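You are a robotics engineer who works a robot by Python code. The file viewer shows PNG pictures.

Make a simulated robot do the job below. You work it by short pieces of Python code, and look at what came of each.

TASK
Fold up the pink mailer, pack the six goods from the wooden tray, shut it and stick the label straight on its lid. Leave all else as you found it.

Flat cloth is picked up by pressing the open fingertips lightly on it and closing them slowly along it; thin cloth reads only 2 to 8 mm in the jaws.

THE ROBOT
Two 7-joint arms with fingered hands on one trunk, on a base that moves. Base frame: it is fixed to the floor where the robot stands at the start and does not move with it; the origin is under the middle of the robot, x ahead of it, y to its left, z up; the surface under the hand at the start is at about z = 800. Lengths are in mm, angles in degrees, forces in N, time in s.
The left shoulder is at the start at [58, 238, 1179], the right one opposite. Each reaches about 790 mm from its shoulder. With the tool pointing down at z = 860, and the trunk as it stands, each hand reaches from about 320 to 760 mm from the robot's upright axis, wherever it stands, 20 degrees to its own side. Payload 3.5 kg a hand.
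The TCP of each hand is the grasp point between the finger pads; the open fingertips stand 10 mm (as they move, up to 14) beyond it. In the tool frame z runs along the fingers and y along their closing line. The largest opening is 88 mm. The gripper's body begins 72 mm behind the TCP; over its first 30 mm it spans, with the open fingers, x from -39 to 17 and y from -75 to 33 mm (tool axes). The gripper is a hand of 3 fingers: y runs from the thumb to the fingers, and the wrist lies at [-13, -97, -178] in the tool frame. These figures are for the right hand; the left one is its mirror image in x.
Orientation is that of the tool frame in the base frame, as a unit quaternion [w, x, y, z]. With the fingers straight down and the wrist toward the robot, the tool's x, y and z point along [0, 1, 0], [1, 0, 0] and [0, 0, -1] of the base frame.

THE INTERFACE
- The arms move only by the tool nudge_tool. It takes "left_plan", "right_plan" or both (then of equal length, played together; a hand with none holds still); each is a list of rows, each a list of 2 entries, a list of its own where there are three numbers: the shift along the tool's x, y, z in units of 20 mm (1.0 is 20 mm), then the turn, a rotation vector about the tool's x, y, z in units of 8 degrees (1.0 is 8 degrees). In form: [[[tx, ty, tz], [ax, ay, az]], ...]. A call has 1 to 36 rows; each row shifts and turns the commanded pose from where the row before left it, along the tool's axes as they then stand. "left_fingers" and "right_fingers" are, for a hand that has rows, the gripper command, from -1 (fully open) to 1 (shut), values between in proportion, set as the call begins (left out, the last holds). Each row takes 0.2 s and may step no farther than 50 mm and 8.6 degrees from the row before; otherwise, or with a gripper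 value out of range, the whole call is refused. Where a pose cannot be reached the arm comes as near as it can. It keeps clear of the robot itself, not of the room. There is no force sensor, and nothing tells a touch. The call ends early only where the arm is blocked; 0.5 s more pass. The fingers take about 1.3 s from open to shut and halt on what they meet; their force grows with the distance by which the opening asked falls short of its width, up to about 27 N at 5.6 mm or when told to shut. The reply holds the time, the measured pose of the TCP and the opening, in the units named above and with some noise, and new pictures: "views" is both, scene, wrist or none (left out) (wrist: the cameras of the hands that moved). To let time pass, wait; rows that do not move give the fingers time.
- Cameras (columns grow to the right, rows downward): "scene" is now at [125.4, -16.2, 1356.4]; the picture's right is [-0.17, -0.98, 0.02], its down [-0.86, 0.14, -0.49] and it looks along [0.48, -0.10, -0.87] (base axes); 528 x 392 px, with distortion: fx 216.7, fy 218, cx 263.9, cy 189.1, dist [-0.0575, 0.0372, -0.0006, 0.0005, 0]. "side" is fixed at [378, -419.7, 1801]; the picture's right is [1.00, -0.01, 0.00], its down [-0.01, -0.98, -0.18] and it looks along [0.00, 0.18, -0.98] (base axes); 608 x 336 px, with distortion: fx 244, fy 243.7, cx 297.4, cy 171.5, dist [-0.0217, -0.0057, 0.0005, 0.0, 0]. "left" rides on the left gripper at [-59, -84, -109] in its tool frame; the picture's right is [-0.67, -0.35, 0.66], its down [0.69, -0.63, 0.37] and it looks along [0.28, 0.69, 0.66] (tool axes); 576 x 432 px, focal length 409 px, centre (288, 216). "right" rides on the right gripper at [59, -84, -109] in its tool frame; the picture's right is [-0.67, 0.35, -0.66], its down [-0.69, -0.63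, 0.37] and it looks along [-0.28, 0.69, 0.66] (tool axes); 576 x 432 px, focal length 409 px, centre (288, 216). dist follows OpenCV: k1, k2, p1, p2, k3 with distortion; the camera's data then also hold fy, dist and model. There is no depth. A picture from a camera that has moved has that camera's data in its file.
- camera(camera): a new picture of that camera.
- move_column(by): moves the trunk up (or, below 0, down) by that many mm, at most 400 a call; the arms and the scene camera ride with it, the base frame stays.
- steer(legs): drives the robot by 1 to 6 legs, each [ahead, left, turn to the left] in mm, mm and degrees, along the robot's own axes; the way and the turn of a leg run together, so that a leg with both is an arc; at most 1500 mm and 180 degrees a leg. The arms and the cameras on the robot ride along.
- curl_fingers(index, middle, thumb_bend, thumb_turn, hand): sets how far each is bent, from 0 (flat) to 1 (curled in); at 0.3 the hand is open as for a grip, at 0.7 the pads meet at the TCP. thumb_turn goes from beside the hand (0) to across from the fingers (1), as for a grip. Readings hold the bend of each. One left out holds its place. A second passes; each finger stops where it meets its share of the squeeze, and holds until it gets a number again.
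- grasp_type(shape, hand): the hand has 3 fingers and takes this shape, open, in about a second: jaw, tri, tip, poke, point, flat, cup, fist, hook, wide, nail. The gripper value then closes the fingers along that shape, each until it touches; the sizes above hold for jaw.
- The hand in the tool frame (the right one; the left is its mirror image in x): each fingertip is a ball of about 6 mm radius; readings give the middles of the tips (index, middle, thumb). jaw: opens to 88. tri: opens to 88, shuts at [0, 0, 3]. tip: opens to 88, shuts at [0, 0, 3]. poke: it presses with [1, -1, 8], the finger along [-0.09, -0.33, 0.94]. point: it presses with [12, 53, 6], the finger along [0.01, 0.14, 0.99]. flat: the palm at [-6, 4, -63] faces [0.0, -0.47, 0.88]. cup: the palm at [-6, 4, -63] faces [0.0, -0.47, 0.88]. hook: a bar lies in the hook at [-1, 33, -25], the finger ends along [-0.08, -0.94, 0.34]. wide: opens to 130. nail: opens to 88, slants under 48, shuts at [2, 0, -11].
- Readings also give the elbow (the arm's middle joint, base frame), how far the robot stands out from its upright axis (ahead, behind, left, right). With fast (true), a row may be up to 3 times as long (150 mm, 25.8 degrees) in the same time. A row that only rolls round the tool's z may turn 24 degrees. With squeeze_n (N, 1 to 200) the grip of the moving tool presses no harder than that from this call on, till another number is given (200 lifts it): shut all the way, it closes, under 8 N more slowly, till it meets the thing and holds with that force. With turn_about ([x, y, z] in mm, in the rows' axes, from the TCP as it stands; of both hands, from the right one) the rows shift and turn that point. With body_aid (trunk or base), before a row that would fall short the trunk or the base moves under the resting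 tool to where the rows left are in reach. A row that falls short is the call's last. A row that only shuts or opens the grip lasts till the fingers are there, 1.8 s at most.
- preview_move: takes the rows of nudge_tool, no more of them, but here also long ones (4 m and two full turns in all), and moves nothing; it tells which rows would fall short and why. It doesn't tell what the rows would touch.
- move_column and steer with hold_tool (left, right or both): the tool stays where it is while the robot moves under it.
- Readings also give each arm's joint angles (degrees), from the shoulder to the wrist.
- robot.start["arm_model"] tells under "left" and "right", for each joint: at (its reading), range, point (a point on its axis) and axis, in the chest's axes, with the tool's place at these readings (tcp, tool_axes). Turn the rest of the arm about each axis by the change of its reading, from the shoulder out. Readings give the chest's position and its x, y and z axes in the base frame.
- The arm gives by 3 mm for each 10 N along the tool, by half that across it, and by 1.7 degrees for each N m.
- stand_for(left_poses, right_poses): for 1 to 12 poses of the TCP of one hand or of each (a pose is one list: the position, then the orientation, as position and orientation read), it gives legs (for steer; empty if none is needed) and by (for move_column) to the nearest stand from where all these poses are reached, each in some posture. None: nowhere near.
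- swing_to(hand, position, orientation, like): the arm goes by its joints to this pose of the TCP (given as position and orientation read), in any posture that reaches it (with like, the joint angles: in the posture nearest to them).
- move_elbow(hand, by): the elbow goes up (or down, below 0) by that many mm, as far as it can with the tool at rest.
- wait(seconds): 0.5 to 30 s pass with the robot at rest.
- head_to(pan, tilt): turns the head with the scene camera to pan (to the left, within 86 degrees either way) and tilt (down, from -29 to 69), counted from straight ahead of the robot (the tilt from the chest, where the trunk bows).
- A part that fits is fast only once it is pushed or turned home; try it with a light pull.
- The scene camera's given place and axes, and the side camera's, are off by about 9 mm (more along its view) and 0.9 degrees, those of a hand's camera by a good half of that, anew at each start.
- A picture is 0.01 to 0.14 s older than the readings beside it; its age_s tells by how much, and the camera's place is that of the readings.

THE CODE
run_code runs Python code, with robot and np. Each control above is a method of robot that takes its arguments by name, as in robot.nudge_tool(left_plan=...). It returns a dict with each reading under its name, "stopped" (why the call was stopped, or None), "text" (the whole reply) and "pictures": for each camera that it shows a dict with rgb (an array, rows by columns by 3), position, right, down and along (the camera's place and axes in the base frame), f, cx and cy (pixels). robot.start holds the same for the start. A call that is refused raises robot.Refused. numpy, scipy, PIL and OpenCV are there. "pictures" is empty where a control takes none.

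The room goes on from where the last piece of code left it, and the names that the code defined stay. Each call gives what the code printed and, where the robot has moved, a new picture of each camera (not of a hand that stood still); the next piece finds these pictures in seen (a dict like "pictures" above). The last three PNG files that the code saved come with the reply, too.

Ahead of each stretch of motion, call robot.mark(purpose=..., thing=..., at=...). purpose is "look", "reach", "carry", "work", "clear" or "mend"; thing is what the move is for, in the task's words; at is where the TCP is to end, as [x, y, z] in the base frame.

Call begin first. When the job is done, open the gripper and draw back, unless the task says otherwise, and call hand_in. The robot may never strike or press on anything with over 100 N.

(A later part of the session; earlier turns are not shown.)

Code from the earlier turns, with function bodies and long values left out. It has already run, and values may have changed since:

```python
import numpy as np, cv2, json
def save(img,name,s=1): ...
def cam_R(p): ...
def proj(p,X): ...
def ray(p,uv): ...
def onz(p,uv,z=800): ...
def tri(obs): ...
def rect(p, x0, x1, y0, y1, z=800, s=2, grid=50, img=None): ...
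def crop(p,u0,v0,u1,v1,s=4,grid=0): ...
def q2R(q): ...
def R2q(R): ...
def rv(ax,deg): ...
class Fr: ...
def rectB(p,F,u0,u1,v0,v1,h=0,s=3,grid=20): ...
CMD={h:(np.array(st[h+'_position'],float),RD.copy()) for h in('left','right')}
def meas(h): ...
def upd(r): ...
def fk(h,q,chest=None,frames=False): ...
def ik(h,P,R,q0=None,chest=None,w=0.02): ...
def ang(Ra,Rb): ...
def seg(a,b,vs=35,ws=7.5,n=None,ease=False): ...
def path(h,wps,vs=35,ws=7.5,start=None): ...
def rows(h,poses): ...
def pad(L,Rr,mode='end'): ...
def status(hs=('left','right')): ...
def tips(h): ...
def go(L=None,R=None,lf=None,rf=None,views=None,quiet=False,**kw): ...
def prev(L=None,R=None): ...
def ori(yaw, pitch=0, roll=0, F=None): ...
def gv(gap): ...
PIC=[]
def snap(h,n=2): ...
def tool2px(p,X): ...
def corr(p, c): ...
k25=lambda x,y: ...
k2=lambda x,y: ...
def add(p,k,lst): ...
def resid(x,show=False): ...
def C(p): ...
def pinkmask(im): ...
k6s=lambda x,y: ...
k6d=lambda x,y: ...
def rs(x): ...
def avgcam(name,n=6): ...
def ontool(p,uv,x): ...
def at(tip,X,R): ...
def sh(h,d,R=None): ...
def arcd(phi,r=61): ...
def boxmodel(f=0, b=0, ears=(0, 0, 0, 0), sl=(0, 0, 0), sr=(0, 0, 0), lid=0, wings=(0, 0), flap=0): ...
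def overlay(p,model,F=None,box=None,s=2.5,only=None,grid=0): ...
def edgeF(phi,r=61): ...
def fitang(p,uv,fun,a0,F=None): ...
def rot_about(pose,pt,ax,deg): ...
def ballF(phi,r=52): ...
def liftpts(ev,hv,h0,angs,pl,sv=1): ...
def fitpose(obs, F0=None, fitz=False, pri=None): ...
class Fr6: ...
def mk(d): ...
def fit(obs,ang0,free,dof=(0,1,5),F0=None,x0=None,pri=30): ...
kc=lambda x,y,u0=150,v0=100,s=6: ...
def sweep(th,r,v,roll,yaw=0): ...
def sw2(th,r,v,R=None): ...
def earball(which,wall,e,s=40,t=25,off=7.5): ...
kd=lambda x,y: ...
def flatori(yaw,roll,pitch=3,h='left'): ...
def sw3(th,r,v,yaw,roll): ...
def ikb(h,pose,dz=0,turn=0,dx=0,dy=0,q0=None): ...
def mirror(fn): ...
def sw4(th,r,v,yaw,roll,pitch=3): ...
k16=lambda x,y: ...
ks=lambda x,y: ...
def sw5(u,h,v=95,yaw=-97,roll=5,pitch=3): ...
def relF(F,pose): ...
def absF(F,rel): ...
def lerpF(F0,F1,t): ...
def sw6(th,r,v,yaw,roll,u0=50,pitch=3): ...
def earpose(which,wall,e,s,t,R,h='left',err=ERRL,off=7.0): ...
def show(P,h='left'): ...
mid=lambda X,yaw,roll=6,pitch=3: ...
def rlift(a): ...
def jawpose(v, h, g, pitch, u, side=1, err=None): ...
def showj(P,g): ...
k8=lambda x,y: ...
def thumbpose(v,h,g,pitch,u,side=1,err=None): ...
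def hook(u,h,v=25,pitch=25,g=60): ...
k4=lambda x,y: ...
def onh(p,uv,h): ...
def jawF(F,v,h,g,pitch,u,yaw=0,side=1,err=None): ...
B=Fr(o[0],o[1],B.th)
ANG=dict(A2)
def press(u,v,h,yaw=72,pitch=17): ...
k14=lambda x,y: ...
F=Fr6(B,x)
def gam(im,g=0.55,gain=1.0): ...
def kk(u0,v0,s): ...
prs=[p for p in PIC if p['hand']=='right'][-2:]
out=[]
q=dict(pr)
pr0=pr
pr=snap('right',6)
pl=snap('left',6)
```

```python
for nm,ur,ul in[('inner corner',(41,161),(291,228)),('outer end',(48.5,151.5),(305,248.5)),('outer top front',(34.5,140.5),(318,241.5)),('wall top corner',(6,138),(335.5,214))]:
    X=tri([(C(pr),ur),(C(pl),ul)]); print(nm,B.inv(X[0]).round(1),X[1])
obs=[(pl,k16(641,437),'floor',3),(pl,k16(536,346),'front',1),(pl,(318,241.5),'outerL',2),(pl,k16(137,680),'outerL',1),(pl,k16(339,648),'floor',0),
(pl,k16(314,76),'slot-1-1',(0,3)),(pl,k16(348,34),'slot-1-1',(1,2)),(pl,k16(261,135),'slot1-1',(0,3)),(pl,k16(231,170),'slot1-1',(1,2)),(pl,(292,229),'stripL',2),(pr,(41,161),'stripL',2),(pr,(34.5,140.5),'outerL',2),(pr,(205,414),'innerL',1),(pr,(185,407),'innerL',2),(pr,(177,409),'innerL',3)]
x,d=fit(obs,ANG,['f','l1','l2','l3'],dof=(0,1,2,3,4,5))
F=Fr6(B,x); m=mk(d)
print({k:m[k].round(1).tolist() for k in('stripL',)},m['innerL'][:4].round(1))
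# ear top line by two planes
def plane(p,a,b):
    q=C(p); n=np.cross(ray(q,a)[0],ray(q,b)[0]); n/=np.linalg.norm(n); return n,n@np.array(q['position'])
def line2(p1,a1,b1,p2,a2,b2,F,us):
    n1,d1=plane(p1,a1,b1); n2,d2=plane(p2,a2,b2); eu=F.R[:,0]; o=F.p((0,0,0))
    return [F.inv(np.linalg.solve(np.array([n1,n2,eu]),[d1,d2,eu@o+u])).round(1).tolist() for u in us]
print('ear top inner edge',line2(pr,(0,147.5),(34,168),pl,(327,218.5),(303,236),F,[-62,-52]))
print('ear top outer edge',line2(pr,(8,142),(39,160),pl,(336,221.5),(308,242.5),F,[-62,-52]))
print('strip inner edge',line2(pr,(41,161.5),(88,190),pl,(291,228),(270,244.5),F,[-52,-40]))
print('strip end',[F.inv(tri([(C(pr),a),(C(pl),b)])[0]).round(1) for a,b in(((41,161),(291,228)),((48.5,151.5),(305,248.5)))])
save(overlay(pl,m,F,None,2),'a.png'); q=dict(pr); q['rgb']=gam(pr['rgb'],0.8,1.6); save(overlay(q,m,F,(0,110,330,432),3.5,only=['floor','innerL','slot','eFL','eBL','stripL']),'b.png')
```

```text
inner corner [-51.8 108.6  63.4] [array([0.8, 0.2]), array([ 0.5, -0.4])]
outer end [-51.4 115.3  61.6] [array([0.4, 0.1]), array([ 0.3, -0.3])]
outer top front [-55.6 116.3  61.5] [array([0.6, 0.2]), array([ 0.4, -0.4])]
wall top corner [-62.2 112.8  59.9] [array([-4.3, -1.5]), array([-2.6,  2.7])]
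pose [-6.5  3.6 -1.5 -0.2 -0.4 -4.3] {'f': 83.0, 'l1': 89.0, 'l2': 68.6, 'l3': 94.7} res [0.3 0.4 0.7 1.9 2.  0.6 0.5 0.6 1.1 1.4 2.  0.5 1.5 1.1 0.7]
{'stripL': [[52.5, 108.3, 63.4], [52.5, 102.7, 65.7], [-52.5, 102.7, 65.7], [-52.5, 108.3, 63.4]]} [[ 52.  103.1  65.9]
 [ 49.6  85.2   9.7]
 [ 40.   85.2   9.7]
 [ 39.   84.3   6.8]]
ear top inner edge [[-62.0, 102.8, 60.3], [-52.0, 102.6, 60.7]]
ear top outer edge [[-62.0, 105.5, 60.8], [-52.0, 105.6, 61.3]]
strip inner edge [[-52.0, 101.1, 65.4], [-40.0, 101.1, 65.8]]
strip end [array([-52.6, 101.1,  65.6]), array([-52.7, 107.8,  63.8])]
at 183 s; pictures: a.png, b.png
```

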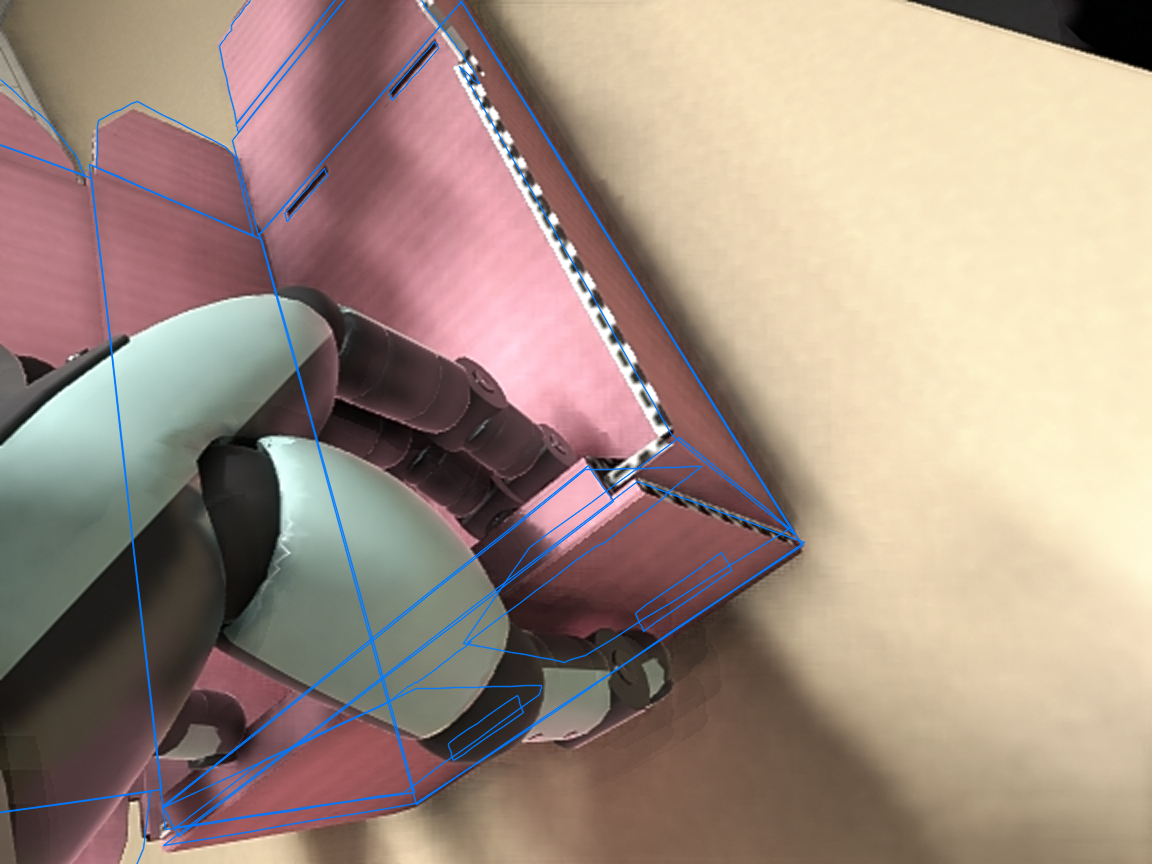

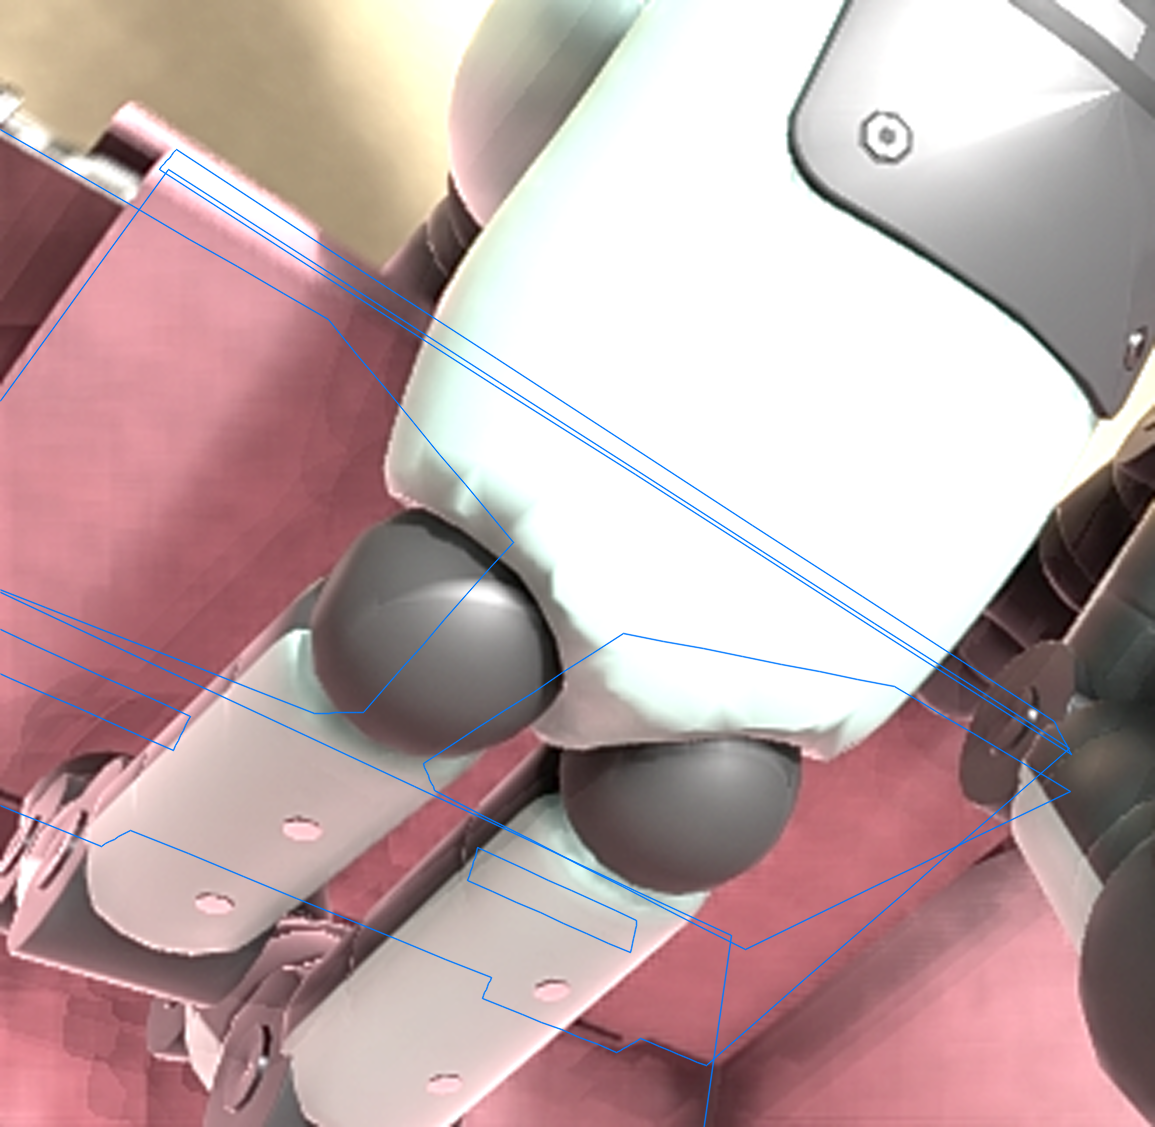

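```python
pr0=pr; pl0=pl
P=path('right',[(*sh('right',(0,1,-4.5)),1.6)])
robot.mark(purpose='work',thing='pink mailer left side wall top',at=P[-1][0].round().tolist())
r=go(R=P); status(['left'])
pr=snap('right',4); pl=snap('left',4)
save(np.hstack([pl['rgb'],pr['rgb']]),'c.png',1.6)
save(np.hstack([crop(p,270,190,370,270,8) for p in(pl0,pl)]),'b.png')
save(np.hstack([crop(p,60,330,160,432,8) for p in(pl0,pl)]),'a.png')
```

```text
t 183.8
right B [28.7 97.4 71.9] err [-3.3  0.6  5.8] aerr [ 0.2 -0.2  0.2] gap 0.1 bend [0.67, 0.93, 1.0, 1.0] q [46.0, 20.0, -33.4, 103.6, 70.7, -75.1, 11.4] elb [172.4, -339.7, 902.1]
   tips(B) [[28.4, 102.2, 69.2], [31.8, 80.9, 108.1], [19.9, 88.2, 104.1]] tool [[1.7, 3.5, 3.9], [-8.1, -3.4, -38.9], [5.4, -1.4, -34.2]]
left B [-21.7 103.1  23.6] err [-1.5  0.   2.8] aerr [-0.2 -0.1  0.6] gap 24.8 bend [0.59, 0.59, 0.58, 1.0] q [46.7, 28.1, -33.2, 103.6, 100.9, -112.3, 0.5] elb [297.3, 275.6, 919.4]
   tips(B) [[-26.1, 85.5, 18.0], [-11.4, 86.5, 17.6], [-22.6, 121.8, 25.2]] tool [[-5.2, 18.1, 2.5], [9.5, 17.9, 3.0], [0.0, -18.7, 1.7]]
at 184 s; pictures: scene, side, c.png, b.png, a.png
```

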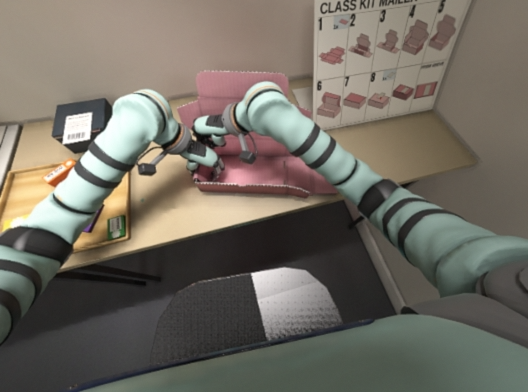

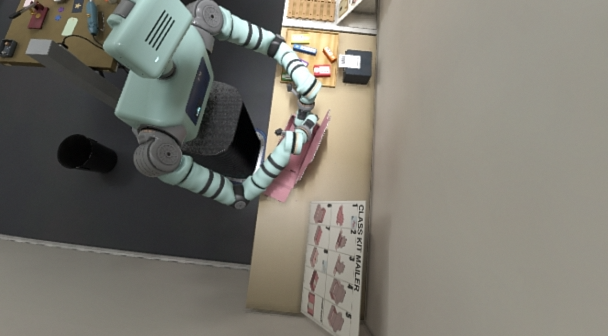

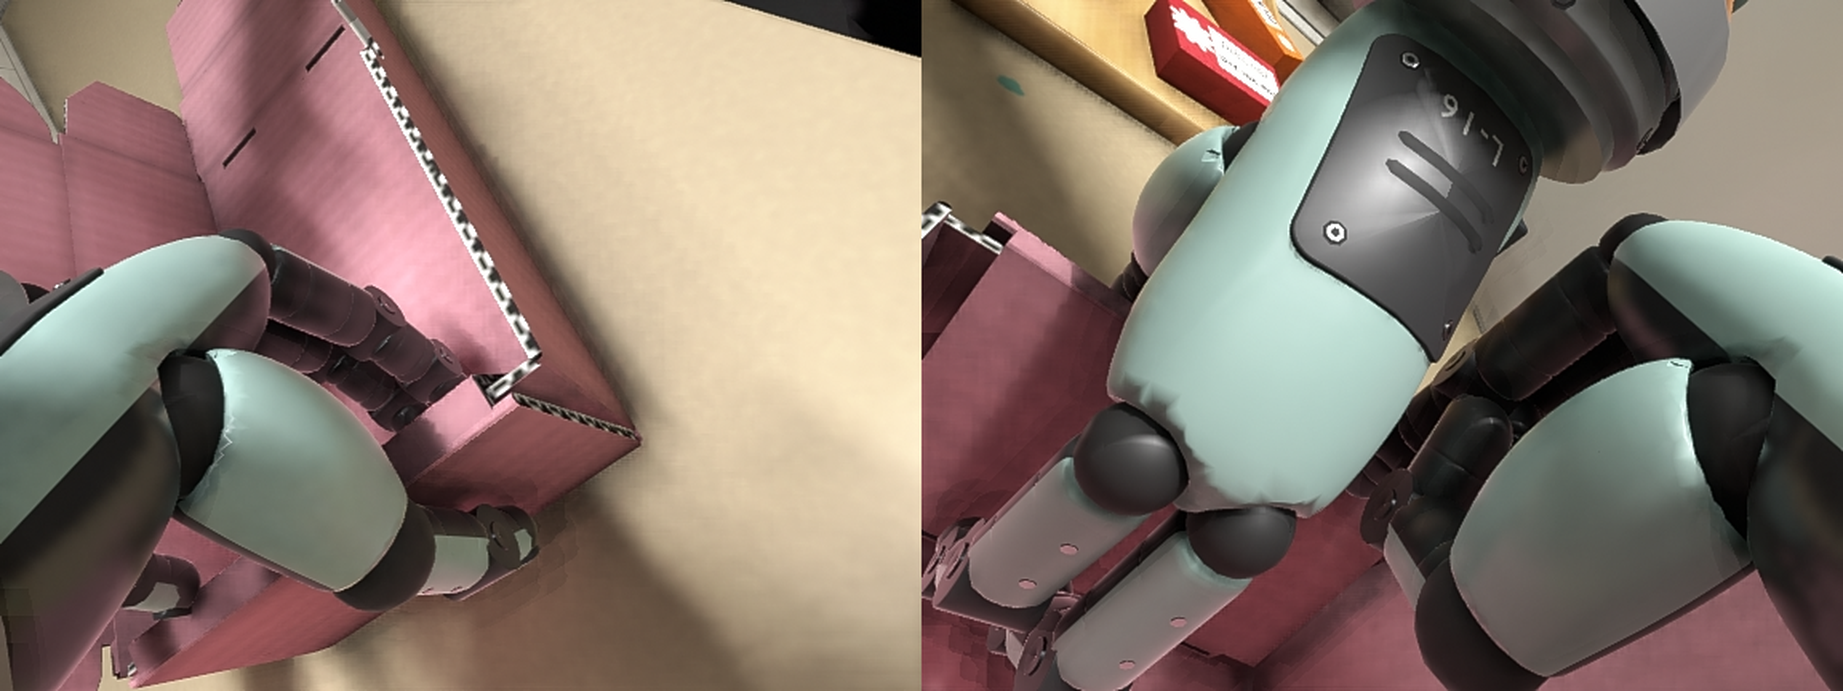

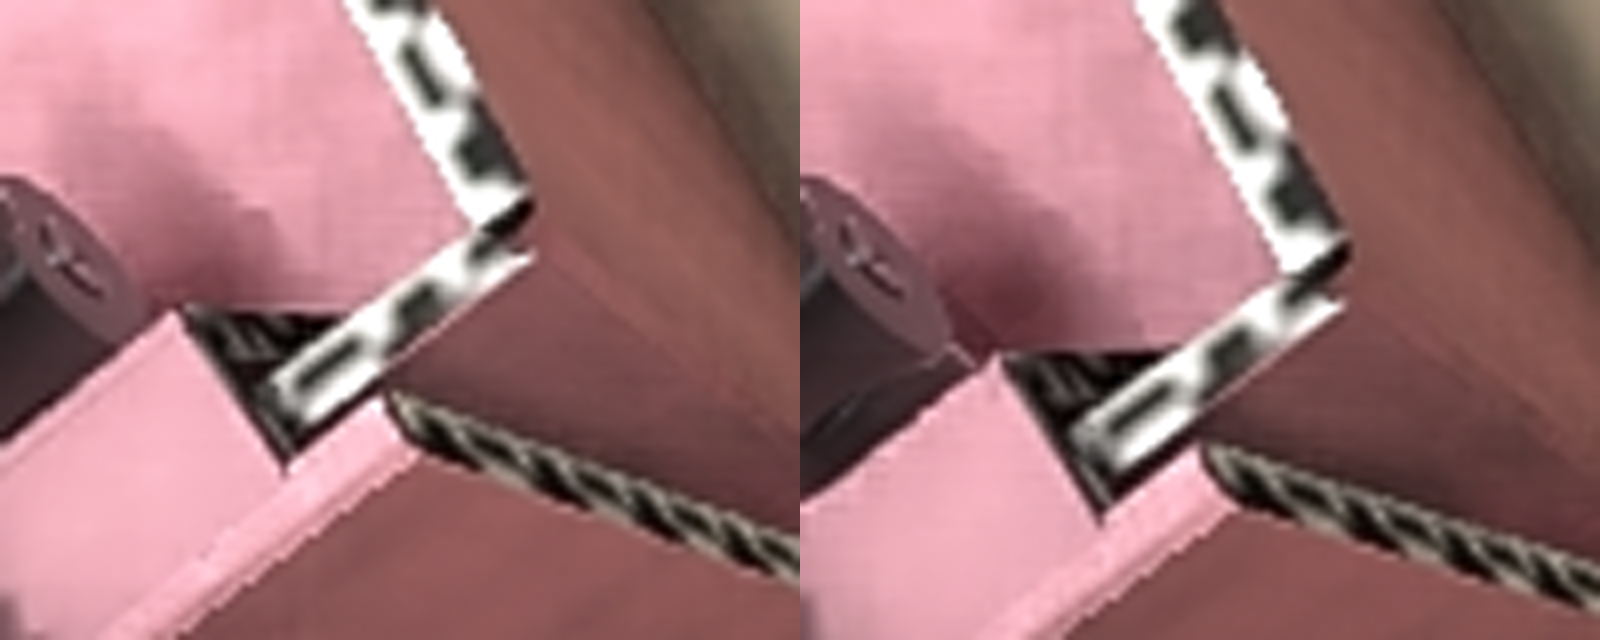

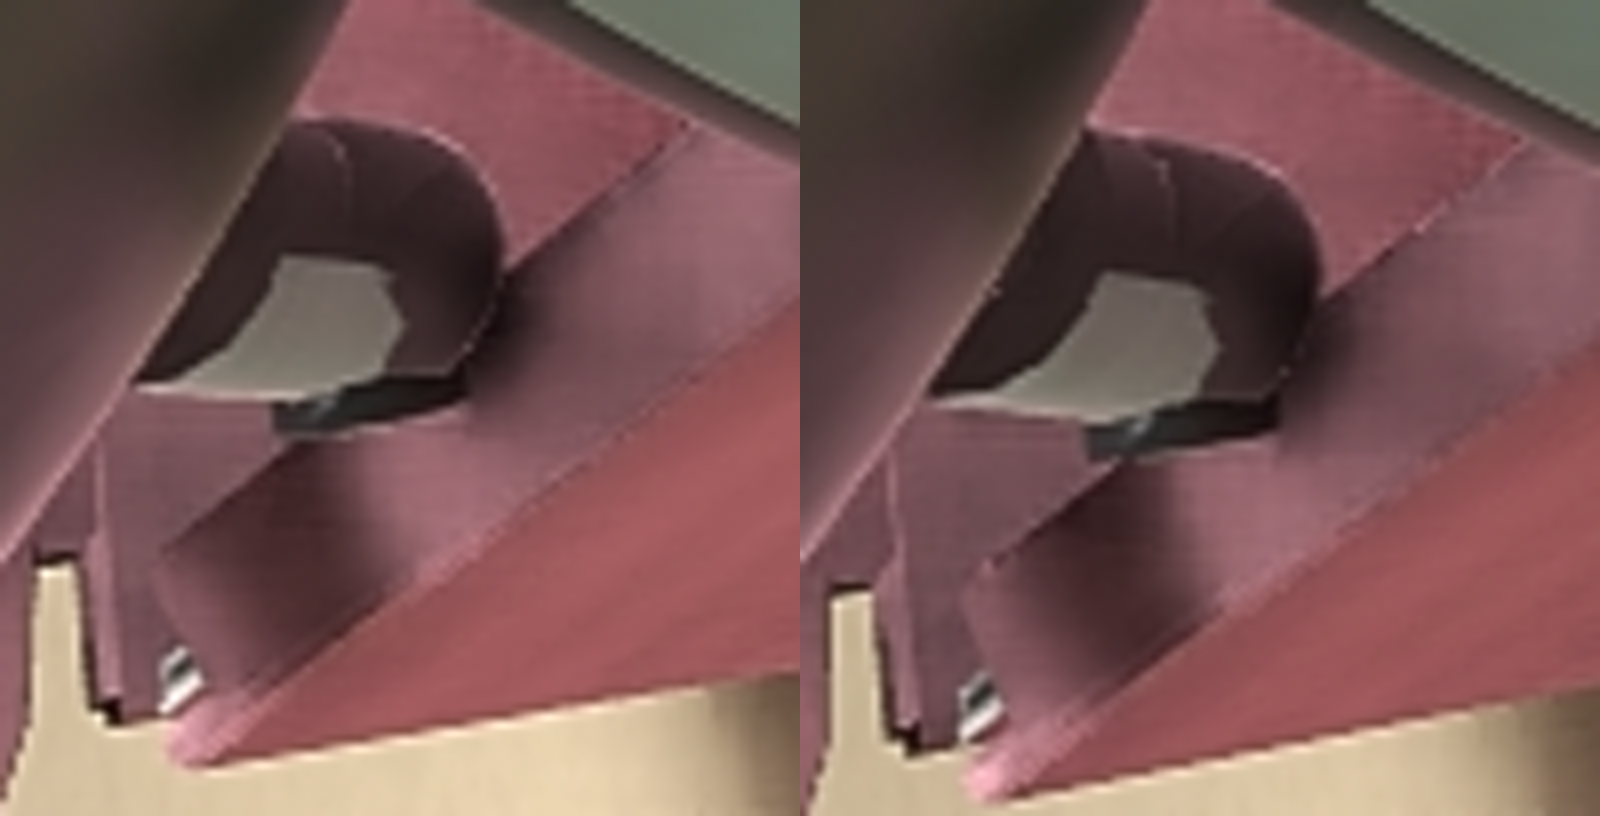

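```python
pr0=pr; pl0=pl
robot.mark(purpose='work',thing='pink mailer left inner wall',at=CMD['left'][0].round().tolist())
r=go(L=[CMD['left']]*5,lf=1,squeeze_n=12); status(['right'])
pr=snap('right',4); pl=snap('left',4)
save(np.hstack([pl['rgb'],pr['rgb']]),'c.png',1.6)
save(np.hstack([crop(p,250,170,350,250,8) for p in(pl,)]+[crop(pr,0,130,100,210,8)]),'b.png')
save(crop(gam(pr['rgb'],0.8,2.0),0,290,260,432,4),'a.png')
```

```text
t 185.3
left B [-21.4 104.7  22.7] err [-1.2  1.6  1.9] aerr [-0.2 -0.   0.6] gap 16.8 bend [0.67, 0.65, 0.62, 1.0] q [46.7, 28.2, -33.1, 103.6, 100.9, -112.3, 0.4] elb [301.5, 273.9, 920.3]
   tips(B) [[-26.2, 95.1, 18.5], [-11.9, 92.3, 18.3], [-21.9, 118.7, 23.0]] tool [[-5.2, 10.0, 2.5], [8.9, 13.4, 2.1], [0.1, -13.8, 2.1]]
right B [31.3 98.2 71.7] err [-0.6  1.4  5.6] aerr [ 0.2 -0.3  0.3] gap 0.1 bend [0.7, 0.93, 1.0, 1.0] q [46.2, 20.0, -33.4, 103.5, 70.7, -75.2, 11.5] elb [171.3, -338.7, 903.6]
   tips(B) [[30.5, 101.6, 70.2], [34.5, 81.7, 107.9], [22.6, 89.0, 103.9]] tool [[1.8, 2.4, 2.3], [-8.1, -3.4, -38.9], [5.4, -1.4, -34.2]]
at 185 s; pictures: scene, left, side, c.png, b.png, a.png
```

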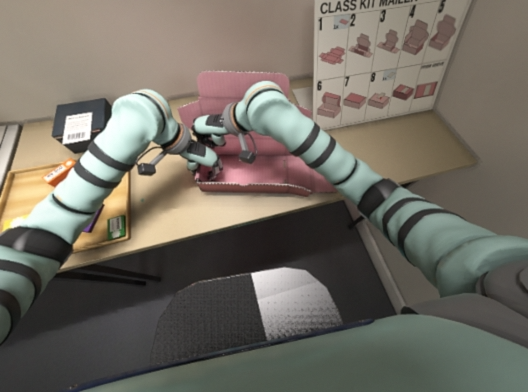

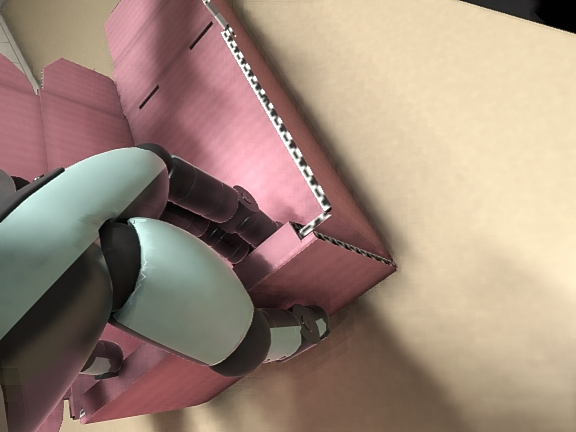

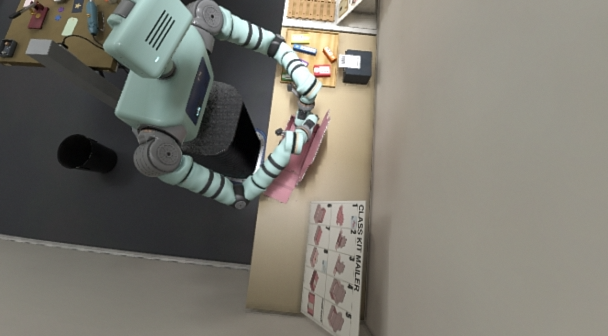

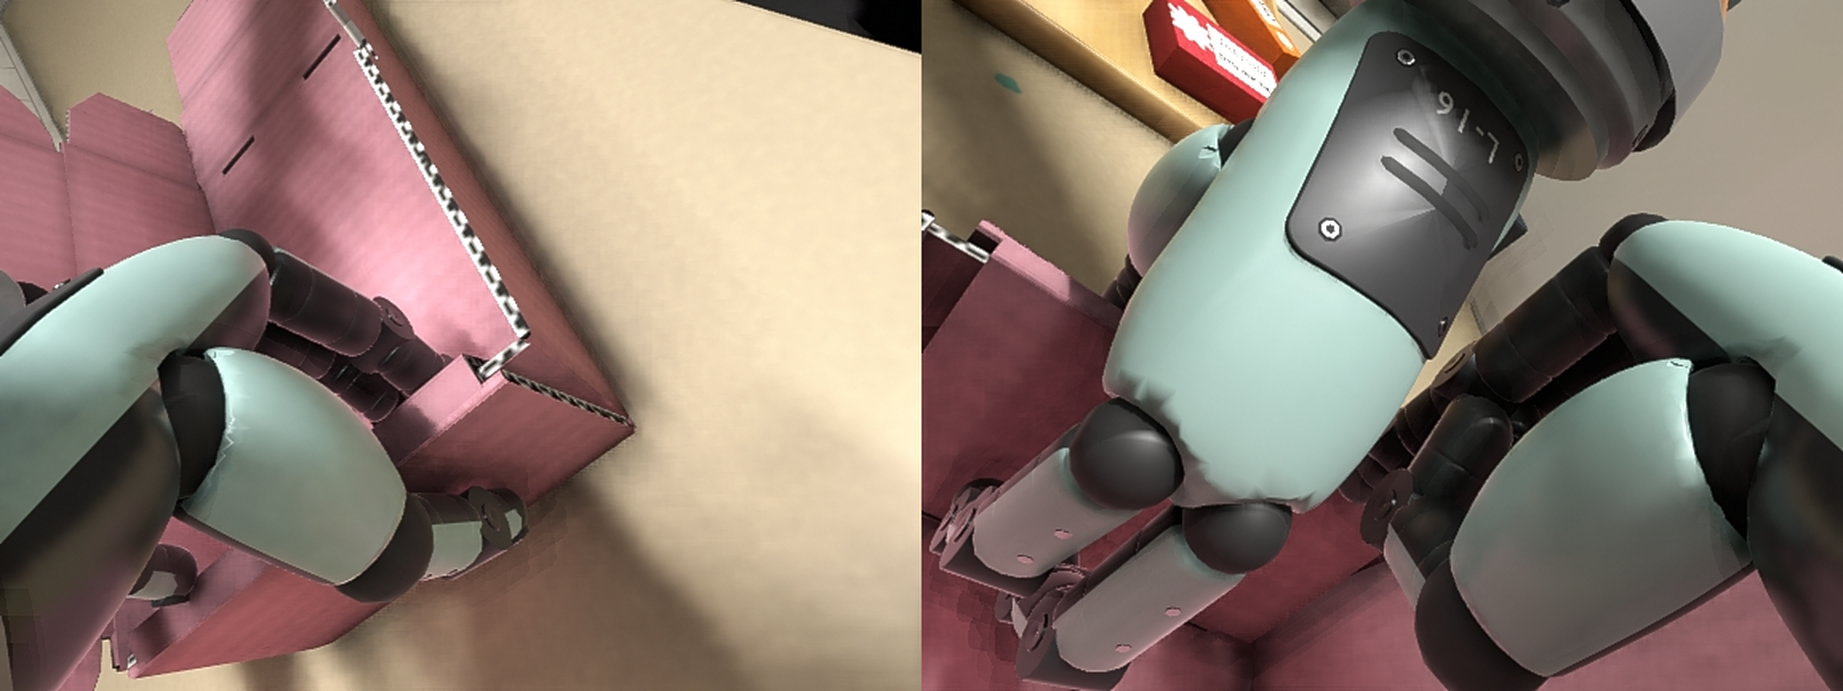

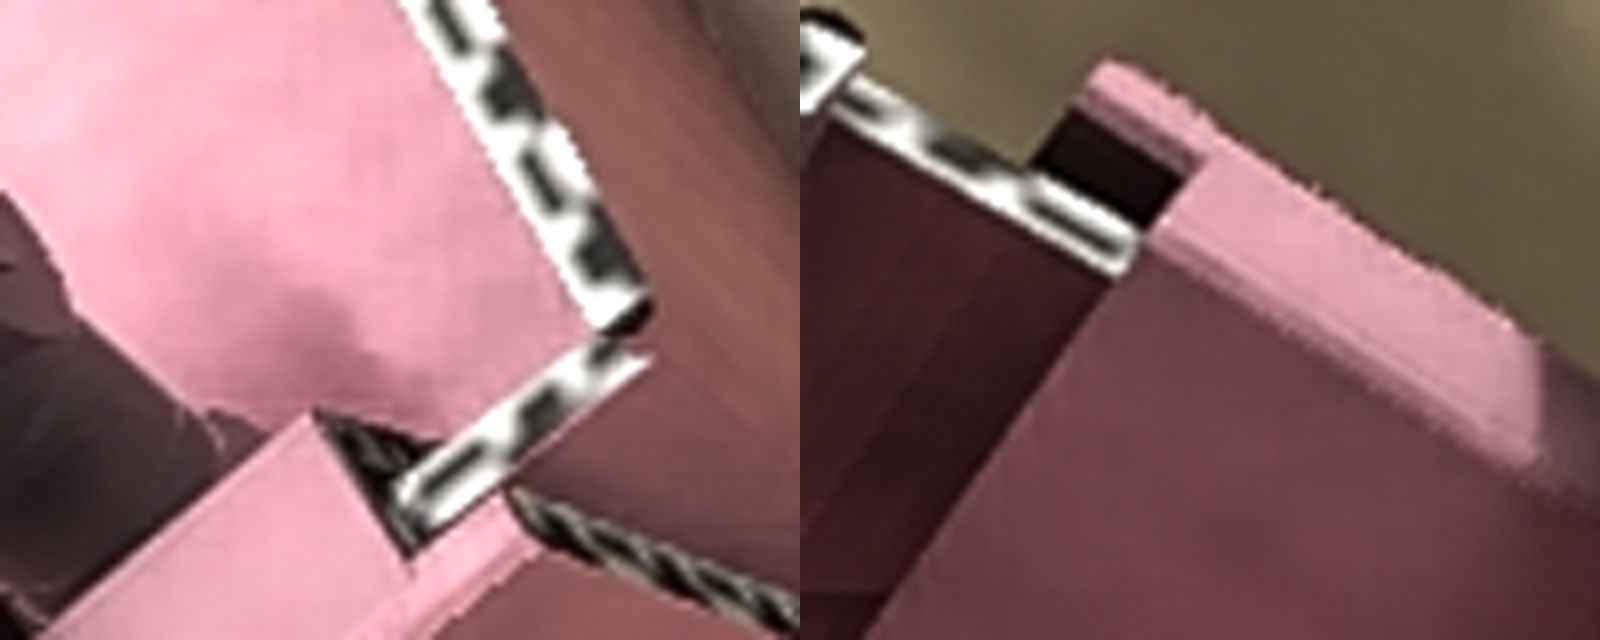

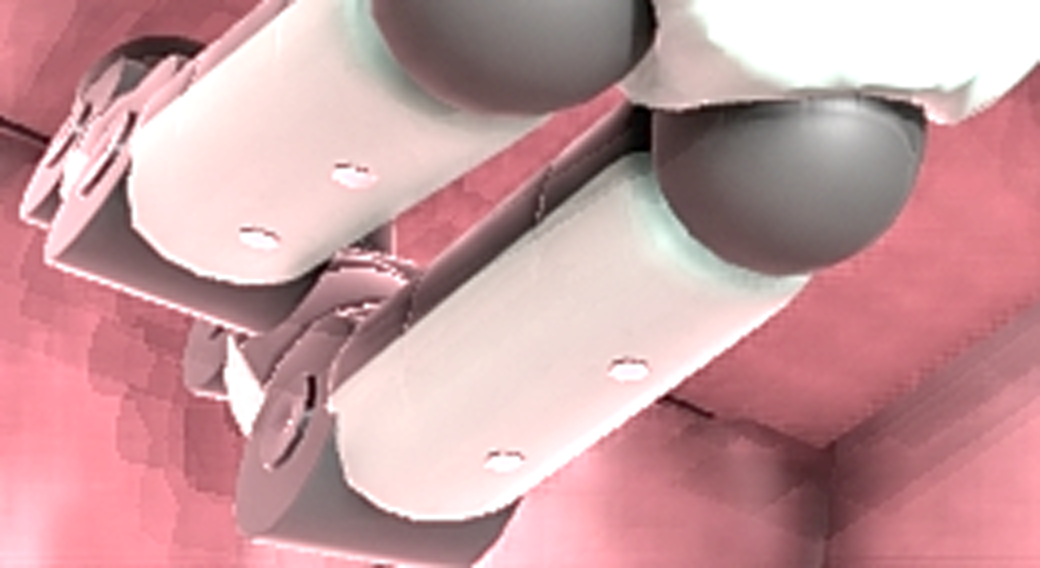

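```python
r=upd(robot.wait(seconds=1.0)); status()
pr=snap('right',4); pl=snap('left',4)
save(np.hstack([pl['rgb'],pr['rgb']]),'c.png',1.6)
save(np.hstack([crop(pl,270,190,370,270,8,grid=10),crop(pr,0,120,100,200,8,grid=10)]),'b.png')
save(crop(gam(pr['rgb'],0.8,2.0),0,290,260,432,5,grid=20),'a.png')
```

```text
left B [-21.4 104.7  22.7] err [-1.2  1.6  1.9] aerr [-0.2 -0.   0.6] gap 17.1 bend [0.67, 0.65, 0.62, 1.0] q [46.7, 28.2, -33.1, 103.6, 100.9, -112.3, 0.4] elb [301.5, 273.9, 920.3]
   tips(B) [[-26.2, 95.1, 18.5], [-11.9, 92.3, 18.3], [-21.9, 118.7, 23.0]] tool [[-5.2, 10.0, 2.5], [8.9, 13.4, 2.1], [0.1, -13.8, 2.1]]
right B [31.2 98.2 71.7] err [-0.8  1.3  5.6] aerr [ 0.2 -0.3  0.3] gap 0.1 bend [0.69, 0.93, 1.0, 1.0] q [46.2, 20.0, -33.4, 103.5, 70.7, -75.2, 11.5] elb [171.3, -338.7, 903.6]
   tips(B) [[31.0, 100.7, 69.5], [34.3, 81.7, 107.9], [22.4, 88.9, 103.9]] tool [[0.9, 1.6, 2.8], [-8.1, -3.4, -38.9], [5.4, -1.4, -34.2]]
at 186 s; pictures: scene, side, c.png, b.png, a.png
```

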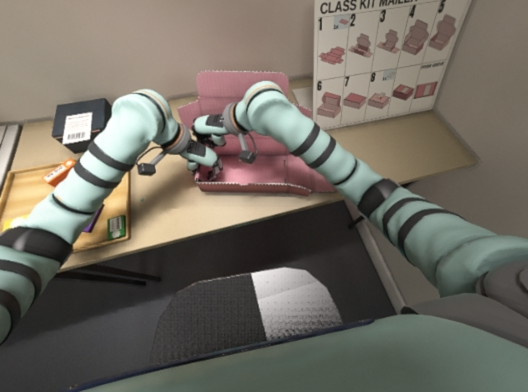

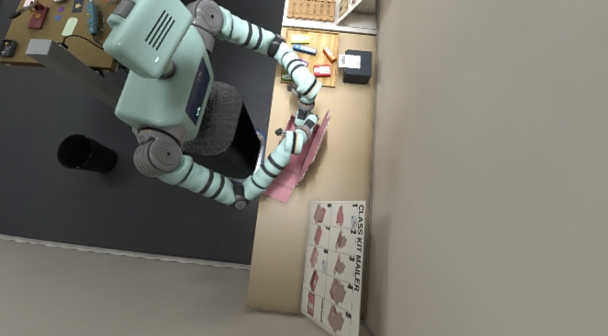

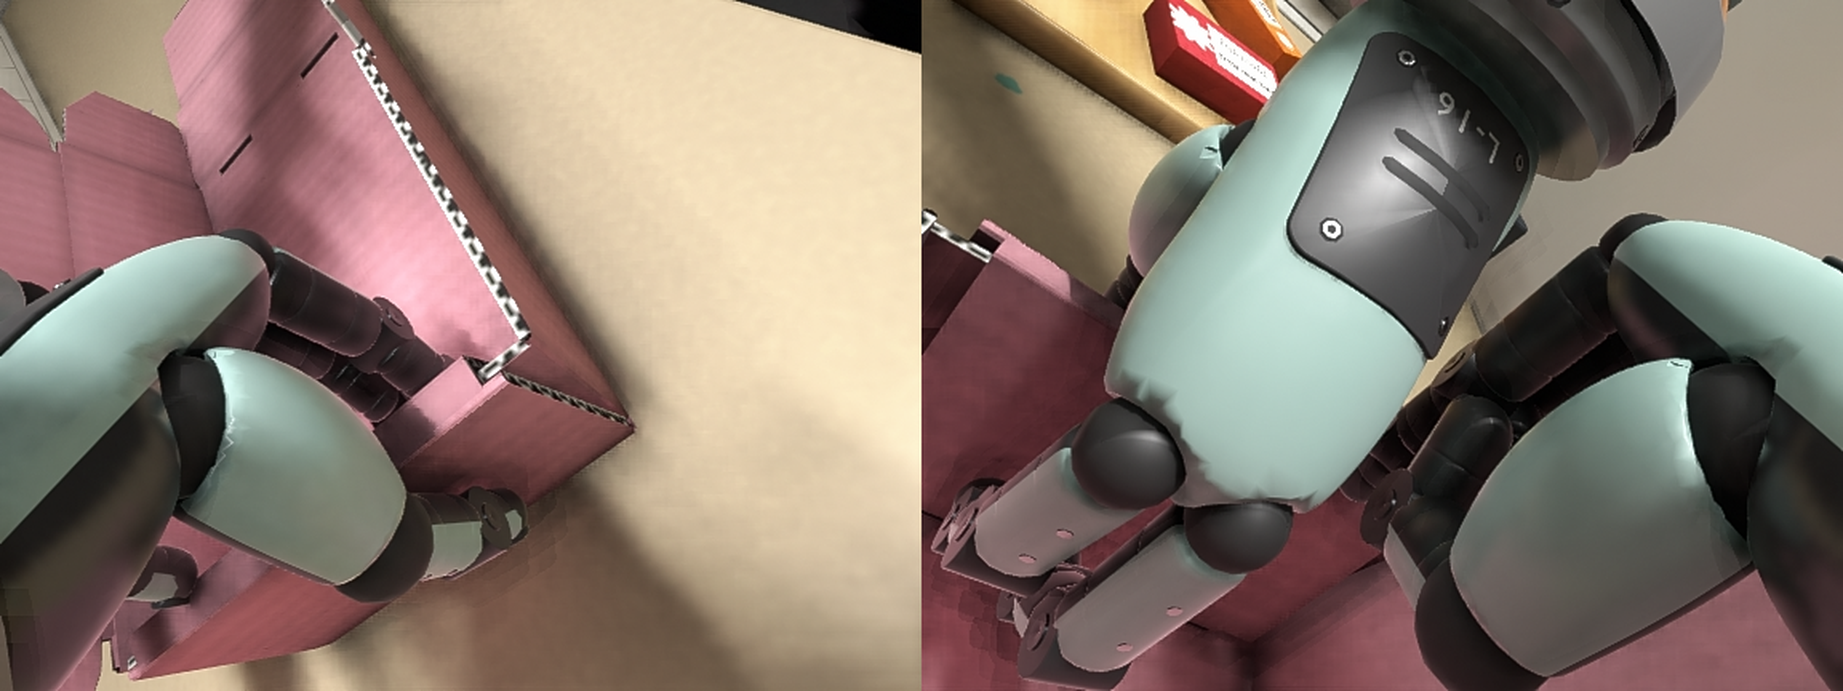

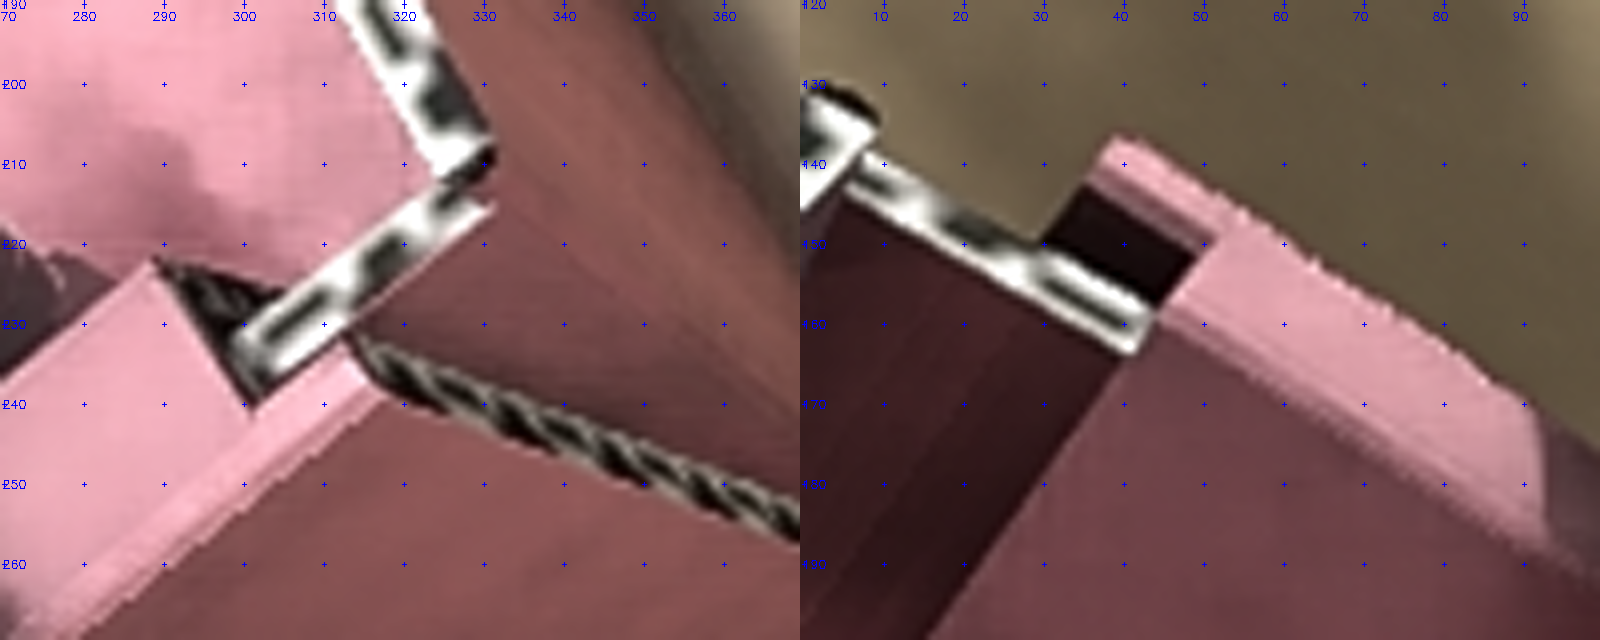

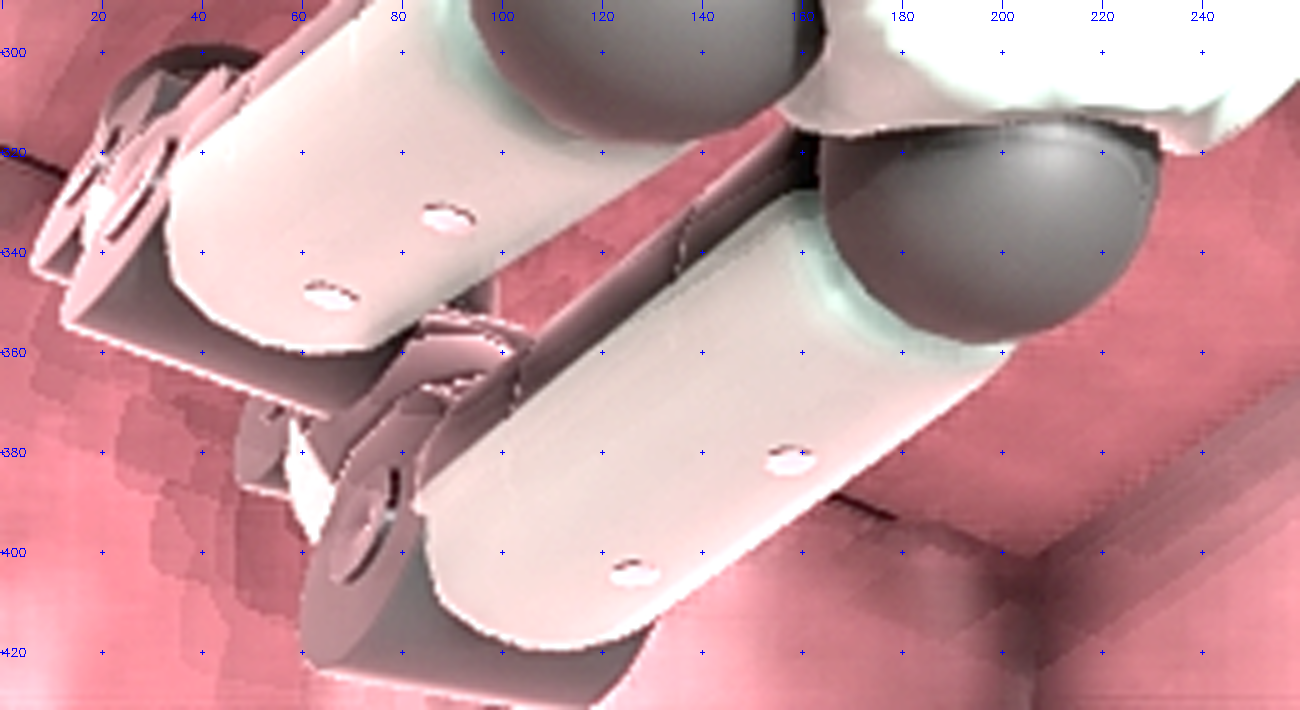

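```python
obs=[(pl,k16(635,430),'floor',3),(pl,k16(527,337),'front',1),(pl,(314,233.5),'outerL',2),(pl,k16(133,678),'outerL',1),(pl,k16(336,644),'floor',0),
(pl,k16(302,77),'slot-1-1',(0,3)),(pl,k16(336,34),'slot-1-1',(1,2)),(pl,k16(251,137),'slot1-1',(0,3)),(pl,k16(221,172),'slot1-1',(1,2)),(pl,(291,224.5),'stripL',2),(pr,(45.5,156),'stripL',2),(pr,(37.5,139),'outerL',2),(pr,(206,401),'innerL',1),(pr,(186,394),'innerL',2),(pr,(178,395),'innerL',3),(pl,k16(64,150),'back',2),(pl,k16(97,92),'eBR',4)]
x,d=fit(obs,ANG,['f','b','l1','l2','l3','eBR'],dof=(0,1,2,3,4,5))
F=Fr6(B,x); m=mk(d)
print(m['stripL'].round(1).tolist(),m['innerL'][:4].round(1).tolist())
print('strip end',[F.inv(tri([(C(pr),a),(C(pl),b)])[0]).round(1) for a,b in(((44.5,157.5),(289,222)),((52,149),(301.5,241.5)))])
print('ear top inner edge',line2(pr,(5,144),(41,163.5),pl,(323.5,213.5),(298.5,231),F,[-62,-52]))
print('tab on floor would be at',F.inv(onz(C(pr),(178,395),F.p((40,95,1.9))[2]).reshape(-1)).round(1),F.inv(onz(C(pr),(5,323),F.p((-35,95,1.9))[2]).reshape(-1)).round(1))
print('L tips in F',F.inv(B.p(tips('left'))).round(1),'R',F.inv(B.p(tips('right')))[0].round(1))
```

```text
pose [-4.4  4.1  0.3 -0.7  0.  -3.1] {'f': 83.8, 'b': 82.8, 'l1': 89.0, 'l2': 70.3, 'l3': 98.3, 'eBR': 85.6} res [1.5 0.3 0.6 0.5 0.7 0.5 0.8 0.6 1.1 0.4 1.3 0.1 1.2 0.6 0.5 2.  0.5]
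[[52.5, 108.3, 63.4], [52.5, 102.7, 65.5], [-52.5, 102.7, 65.5], [-52.5, 108.3, 63.4]] [[52.0, 103.1, 65.7], [49.6, 90.3, 8.1], [40.0, 90.3, 8.1], [39.0, 89.7, 5.2]]
strip end [array([-52.9, 101.5,  65.5]), array([-52.7, 107.8,  63.9])]
ear top inner edge [[-62.0, 103.4, 60.4], [-52.0, 103.2, 61.5]]
tab on floor would be at [41.  92.1  1.9] [-31.2  92.8   1.9]
L tips in F [[-26.7  89.4  19.3]
 [-12.3  87.4  19.1]
 [-23.8 113.1  24.1]] R [30.1 97.5 70.4]
at 186 s; pictures: none, as the robot has not moved
```

```python
robot.mark(purpose='work',thing='pink mailer left inner wall',at=CMD['left'][0].round().tolist())
r=go(L=[CMD['left']]*5,lf=1,squeeze_n=24); status(['right'])
pr=snap('right',4); pl=snap('left',4)
save(np.hstack([pl['rgb'],pr['rgb']]),'c.png',1.6)
save(np.hstack([crop(pl,260,180,360,260,8,grid=10),crop(pr,0,120,100,200,8,grid=10)]),'b.png')
save(crop(gam(pr['rgb'],0.8,2.0),0,290,260,432,5,grid=20),'a.png')
```

```text
t 187.8
left B [-22.8 105.1  22.5] err [-2.6  2.   1.7] aerr [-0.3 -0.1  0.4] gap 10.9 bend [0.7, 0.7, 0.64, 1.0] q [46.6, 28.1, -33.1, 103.5, 101.0, -112.2, 0.3] elb [303.0, 272.6, 920.9]
   tips(B) [[-25.0, 98.8, 19.1], [-13.8, 98.6, 20.0], [-22.5, 114.0, 23.4]] tool [[-2.5, 6.7, 2.3], [8.7, 7.2, 1.3], [0.7, -8.9, 0.6]]
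right B [31.3 98.1 71.9] err [-0.7  1.3  5.8] aerr [ 0.2 -0.3  0.3] gap 0.1 bend [0.67, 0.93, 1.0, 1.0] q [46.2, 20.0, -33.3, 103.4, 70.7, -75.1, 11.4] elb [171.3, -338.7, 903.6]
   tips(B) [[32.3, 103.3, 69.1], [34.4, 81.6, 108.1], [22.6, 88.8, 104.1]] tool [[0.6, 4.2, 4.2], [-8.1, -3.4, -38.9], [5.4, -1.4, -34.2]]
at 188 s; pictures: scene, left, side, c.png, b.png, a.png
```

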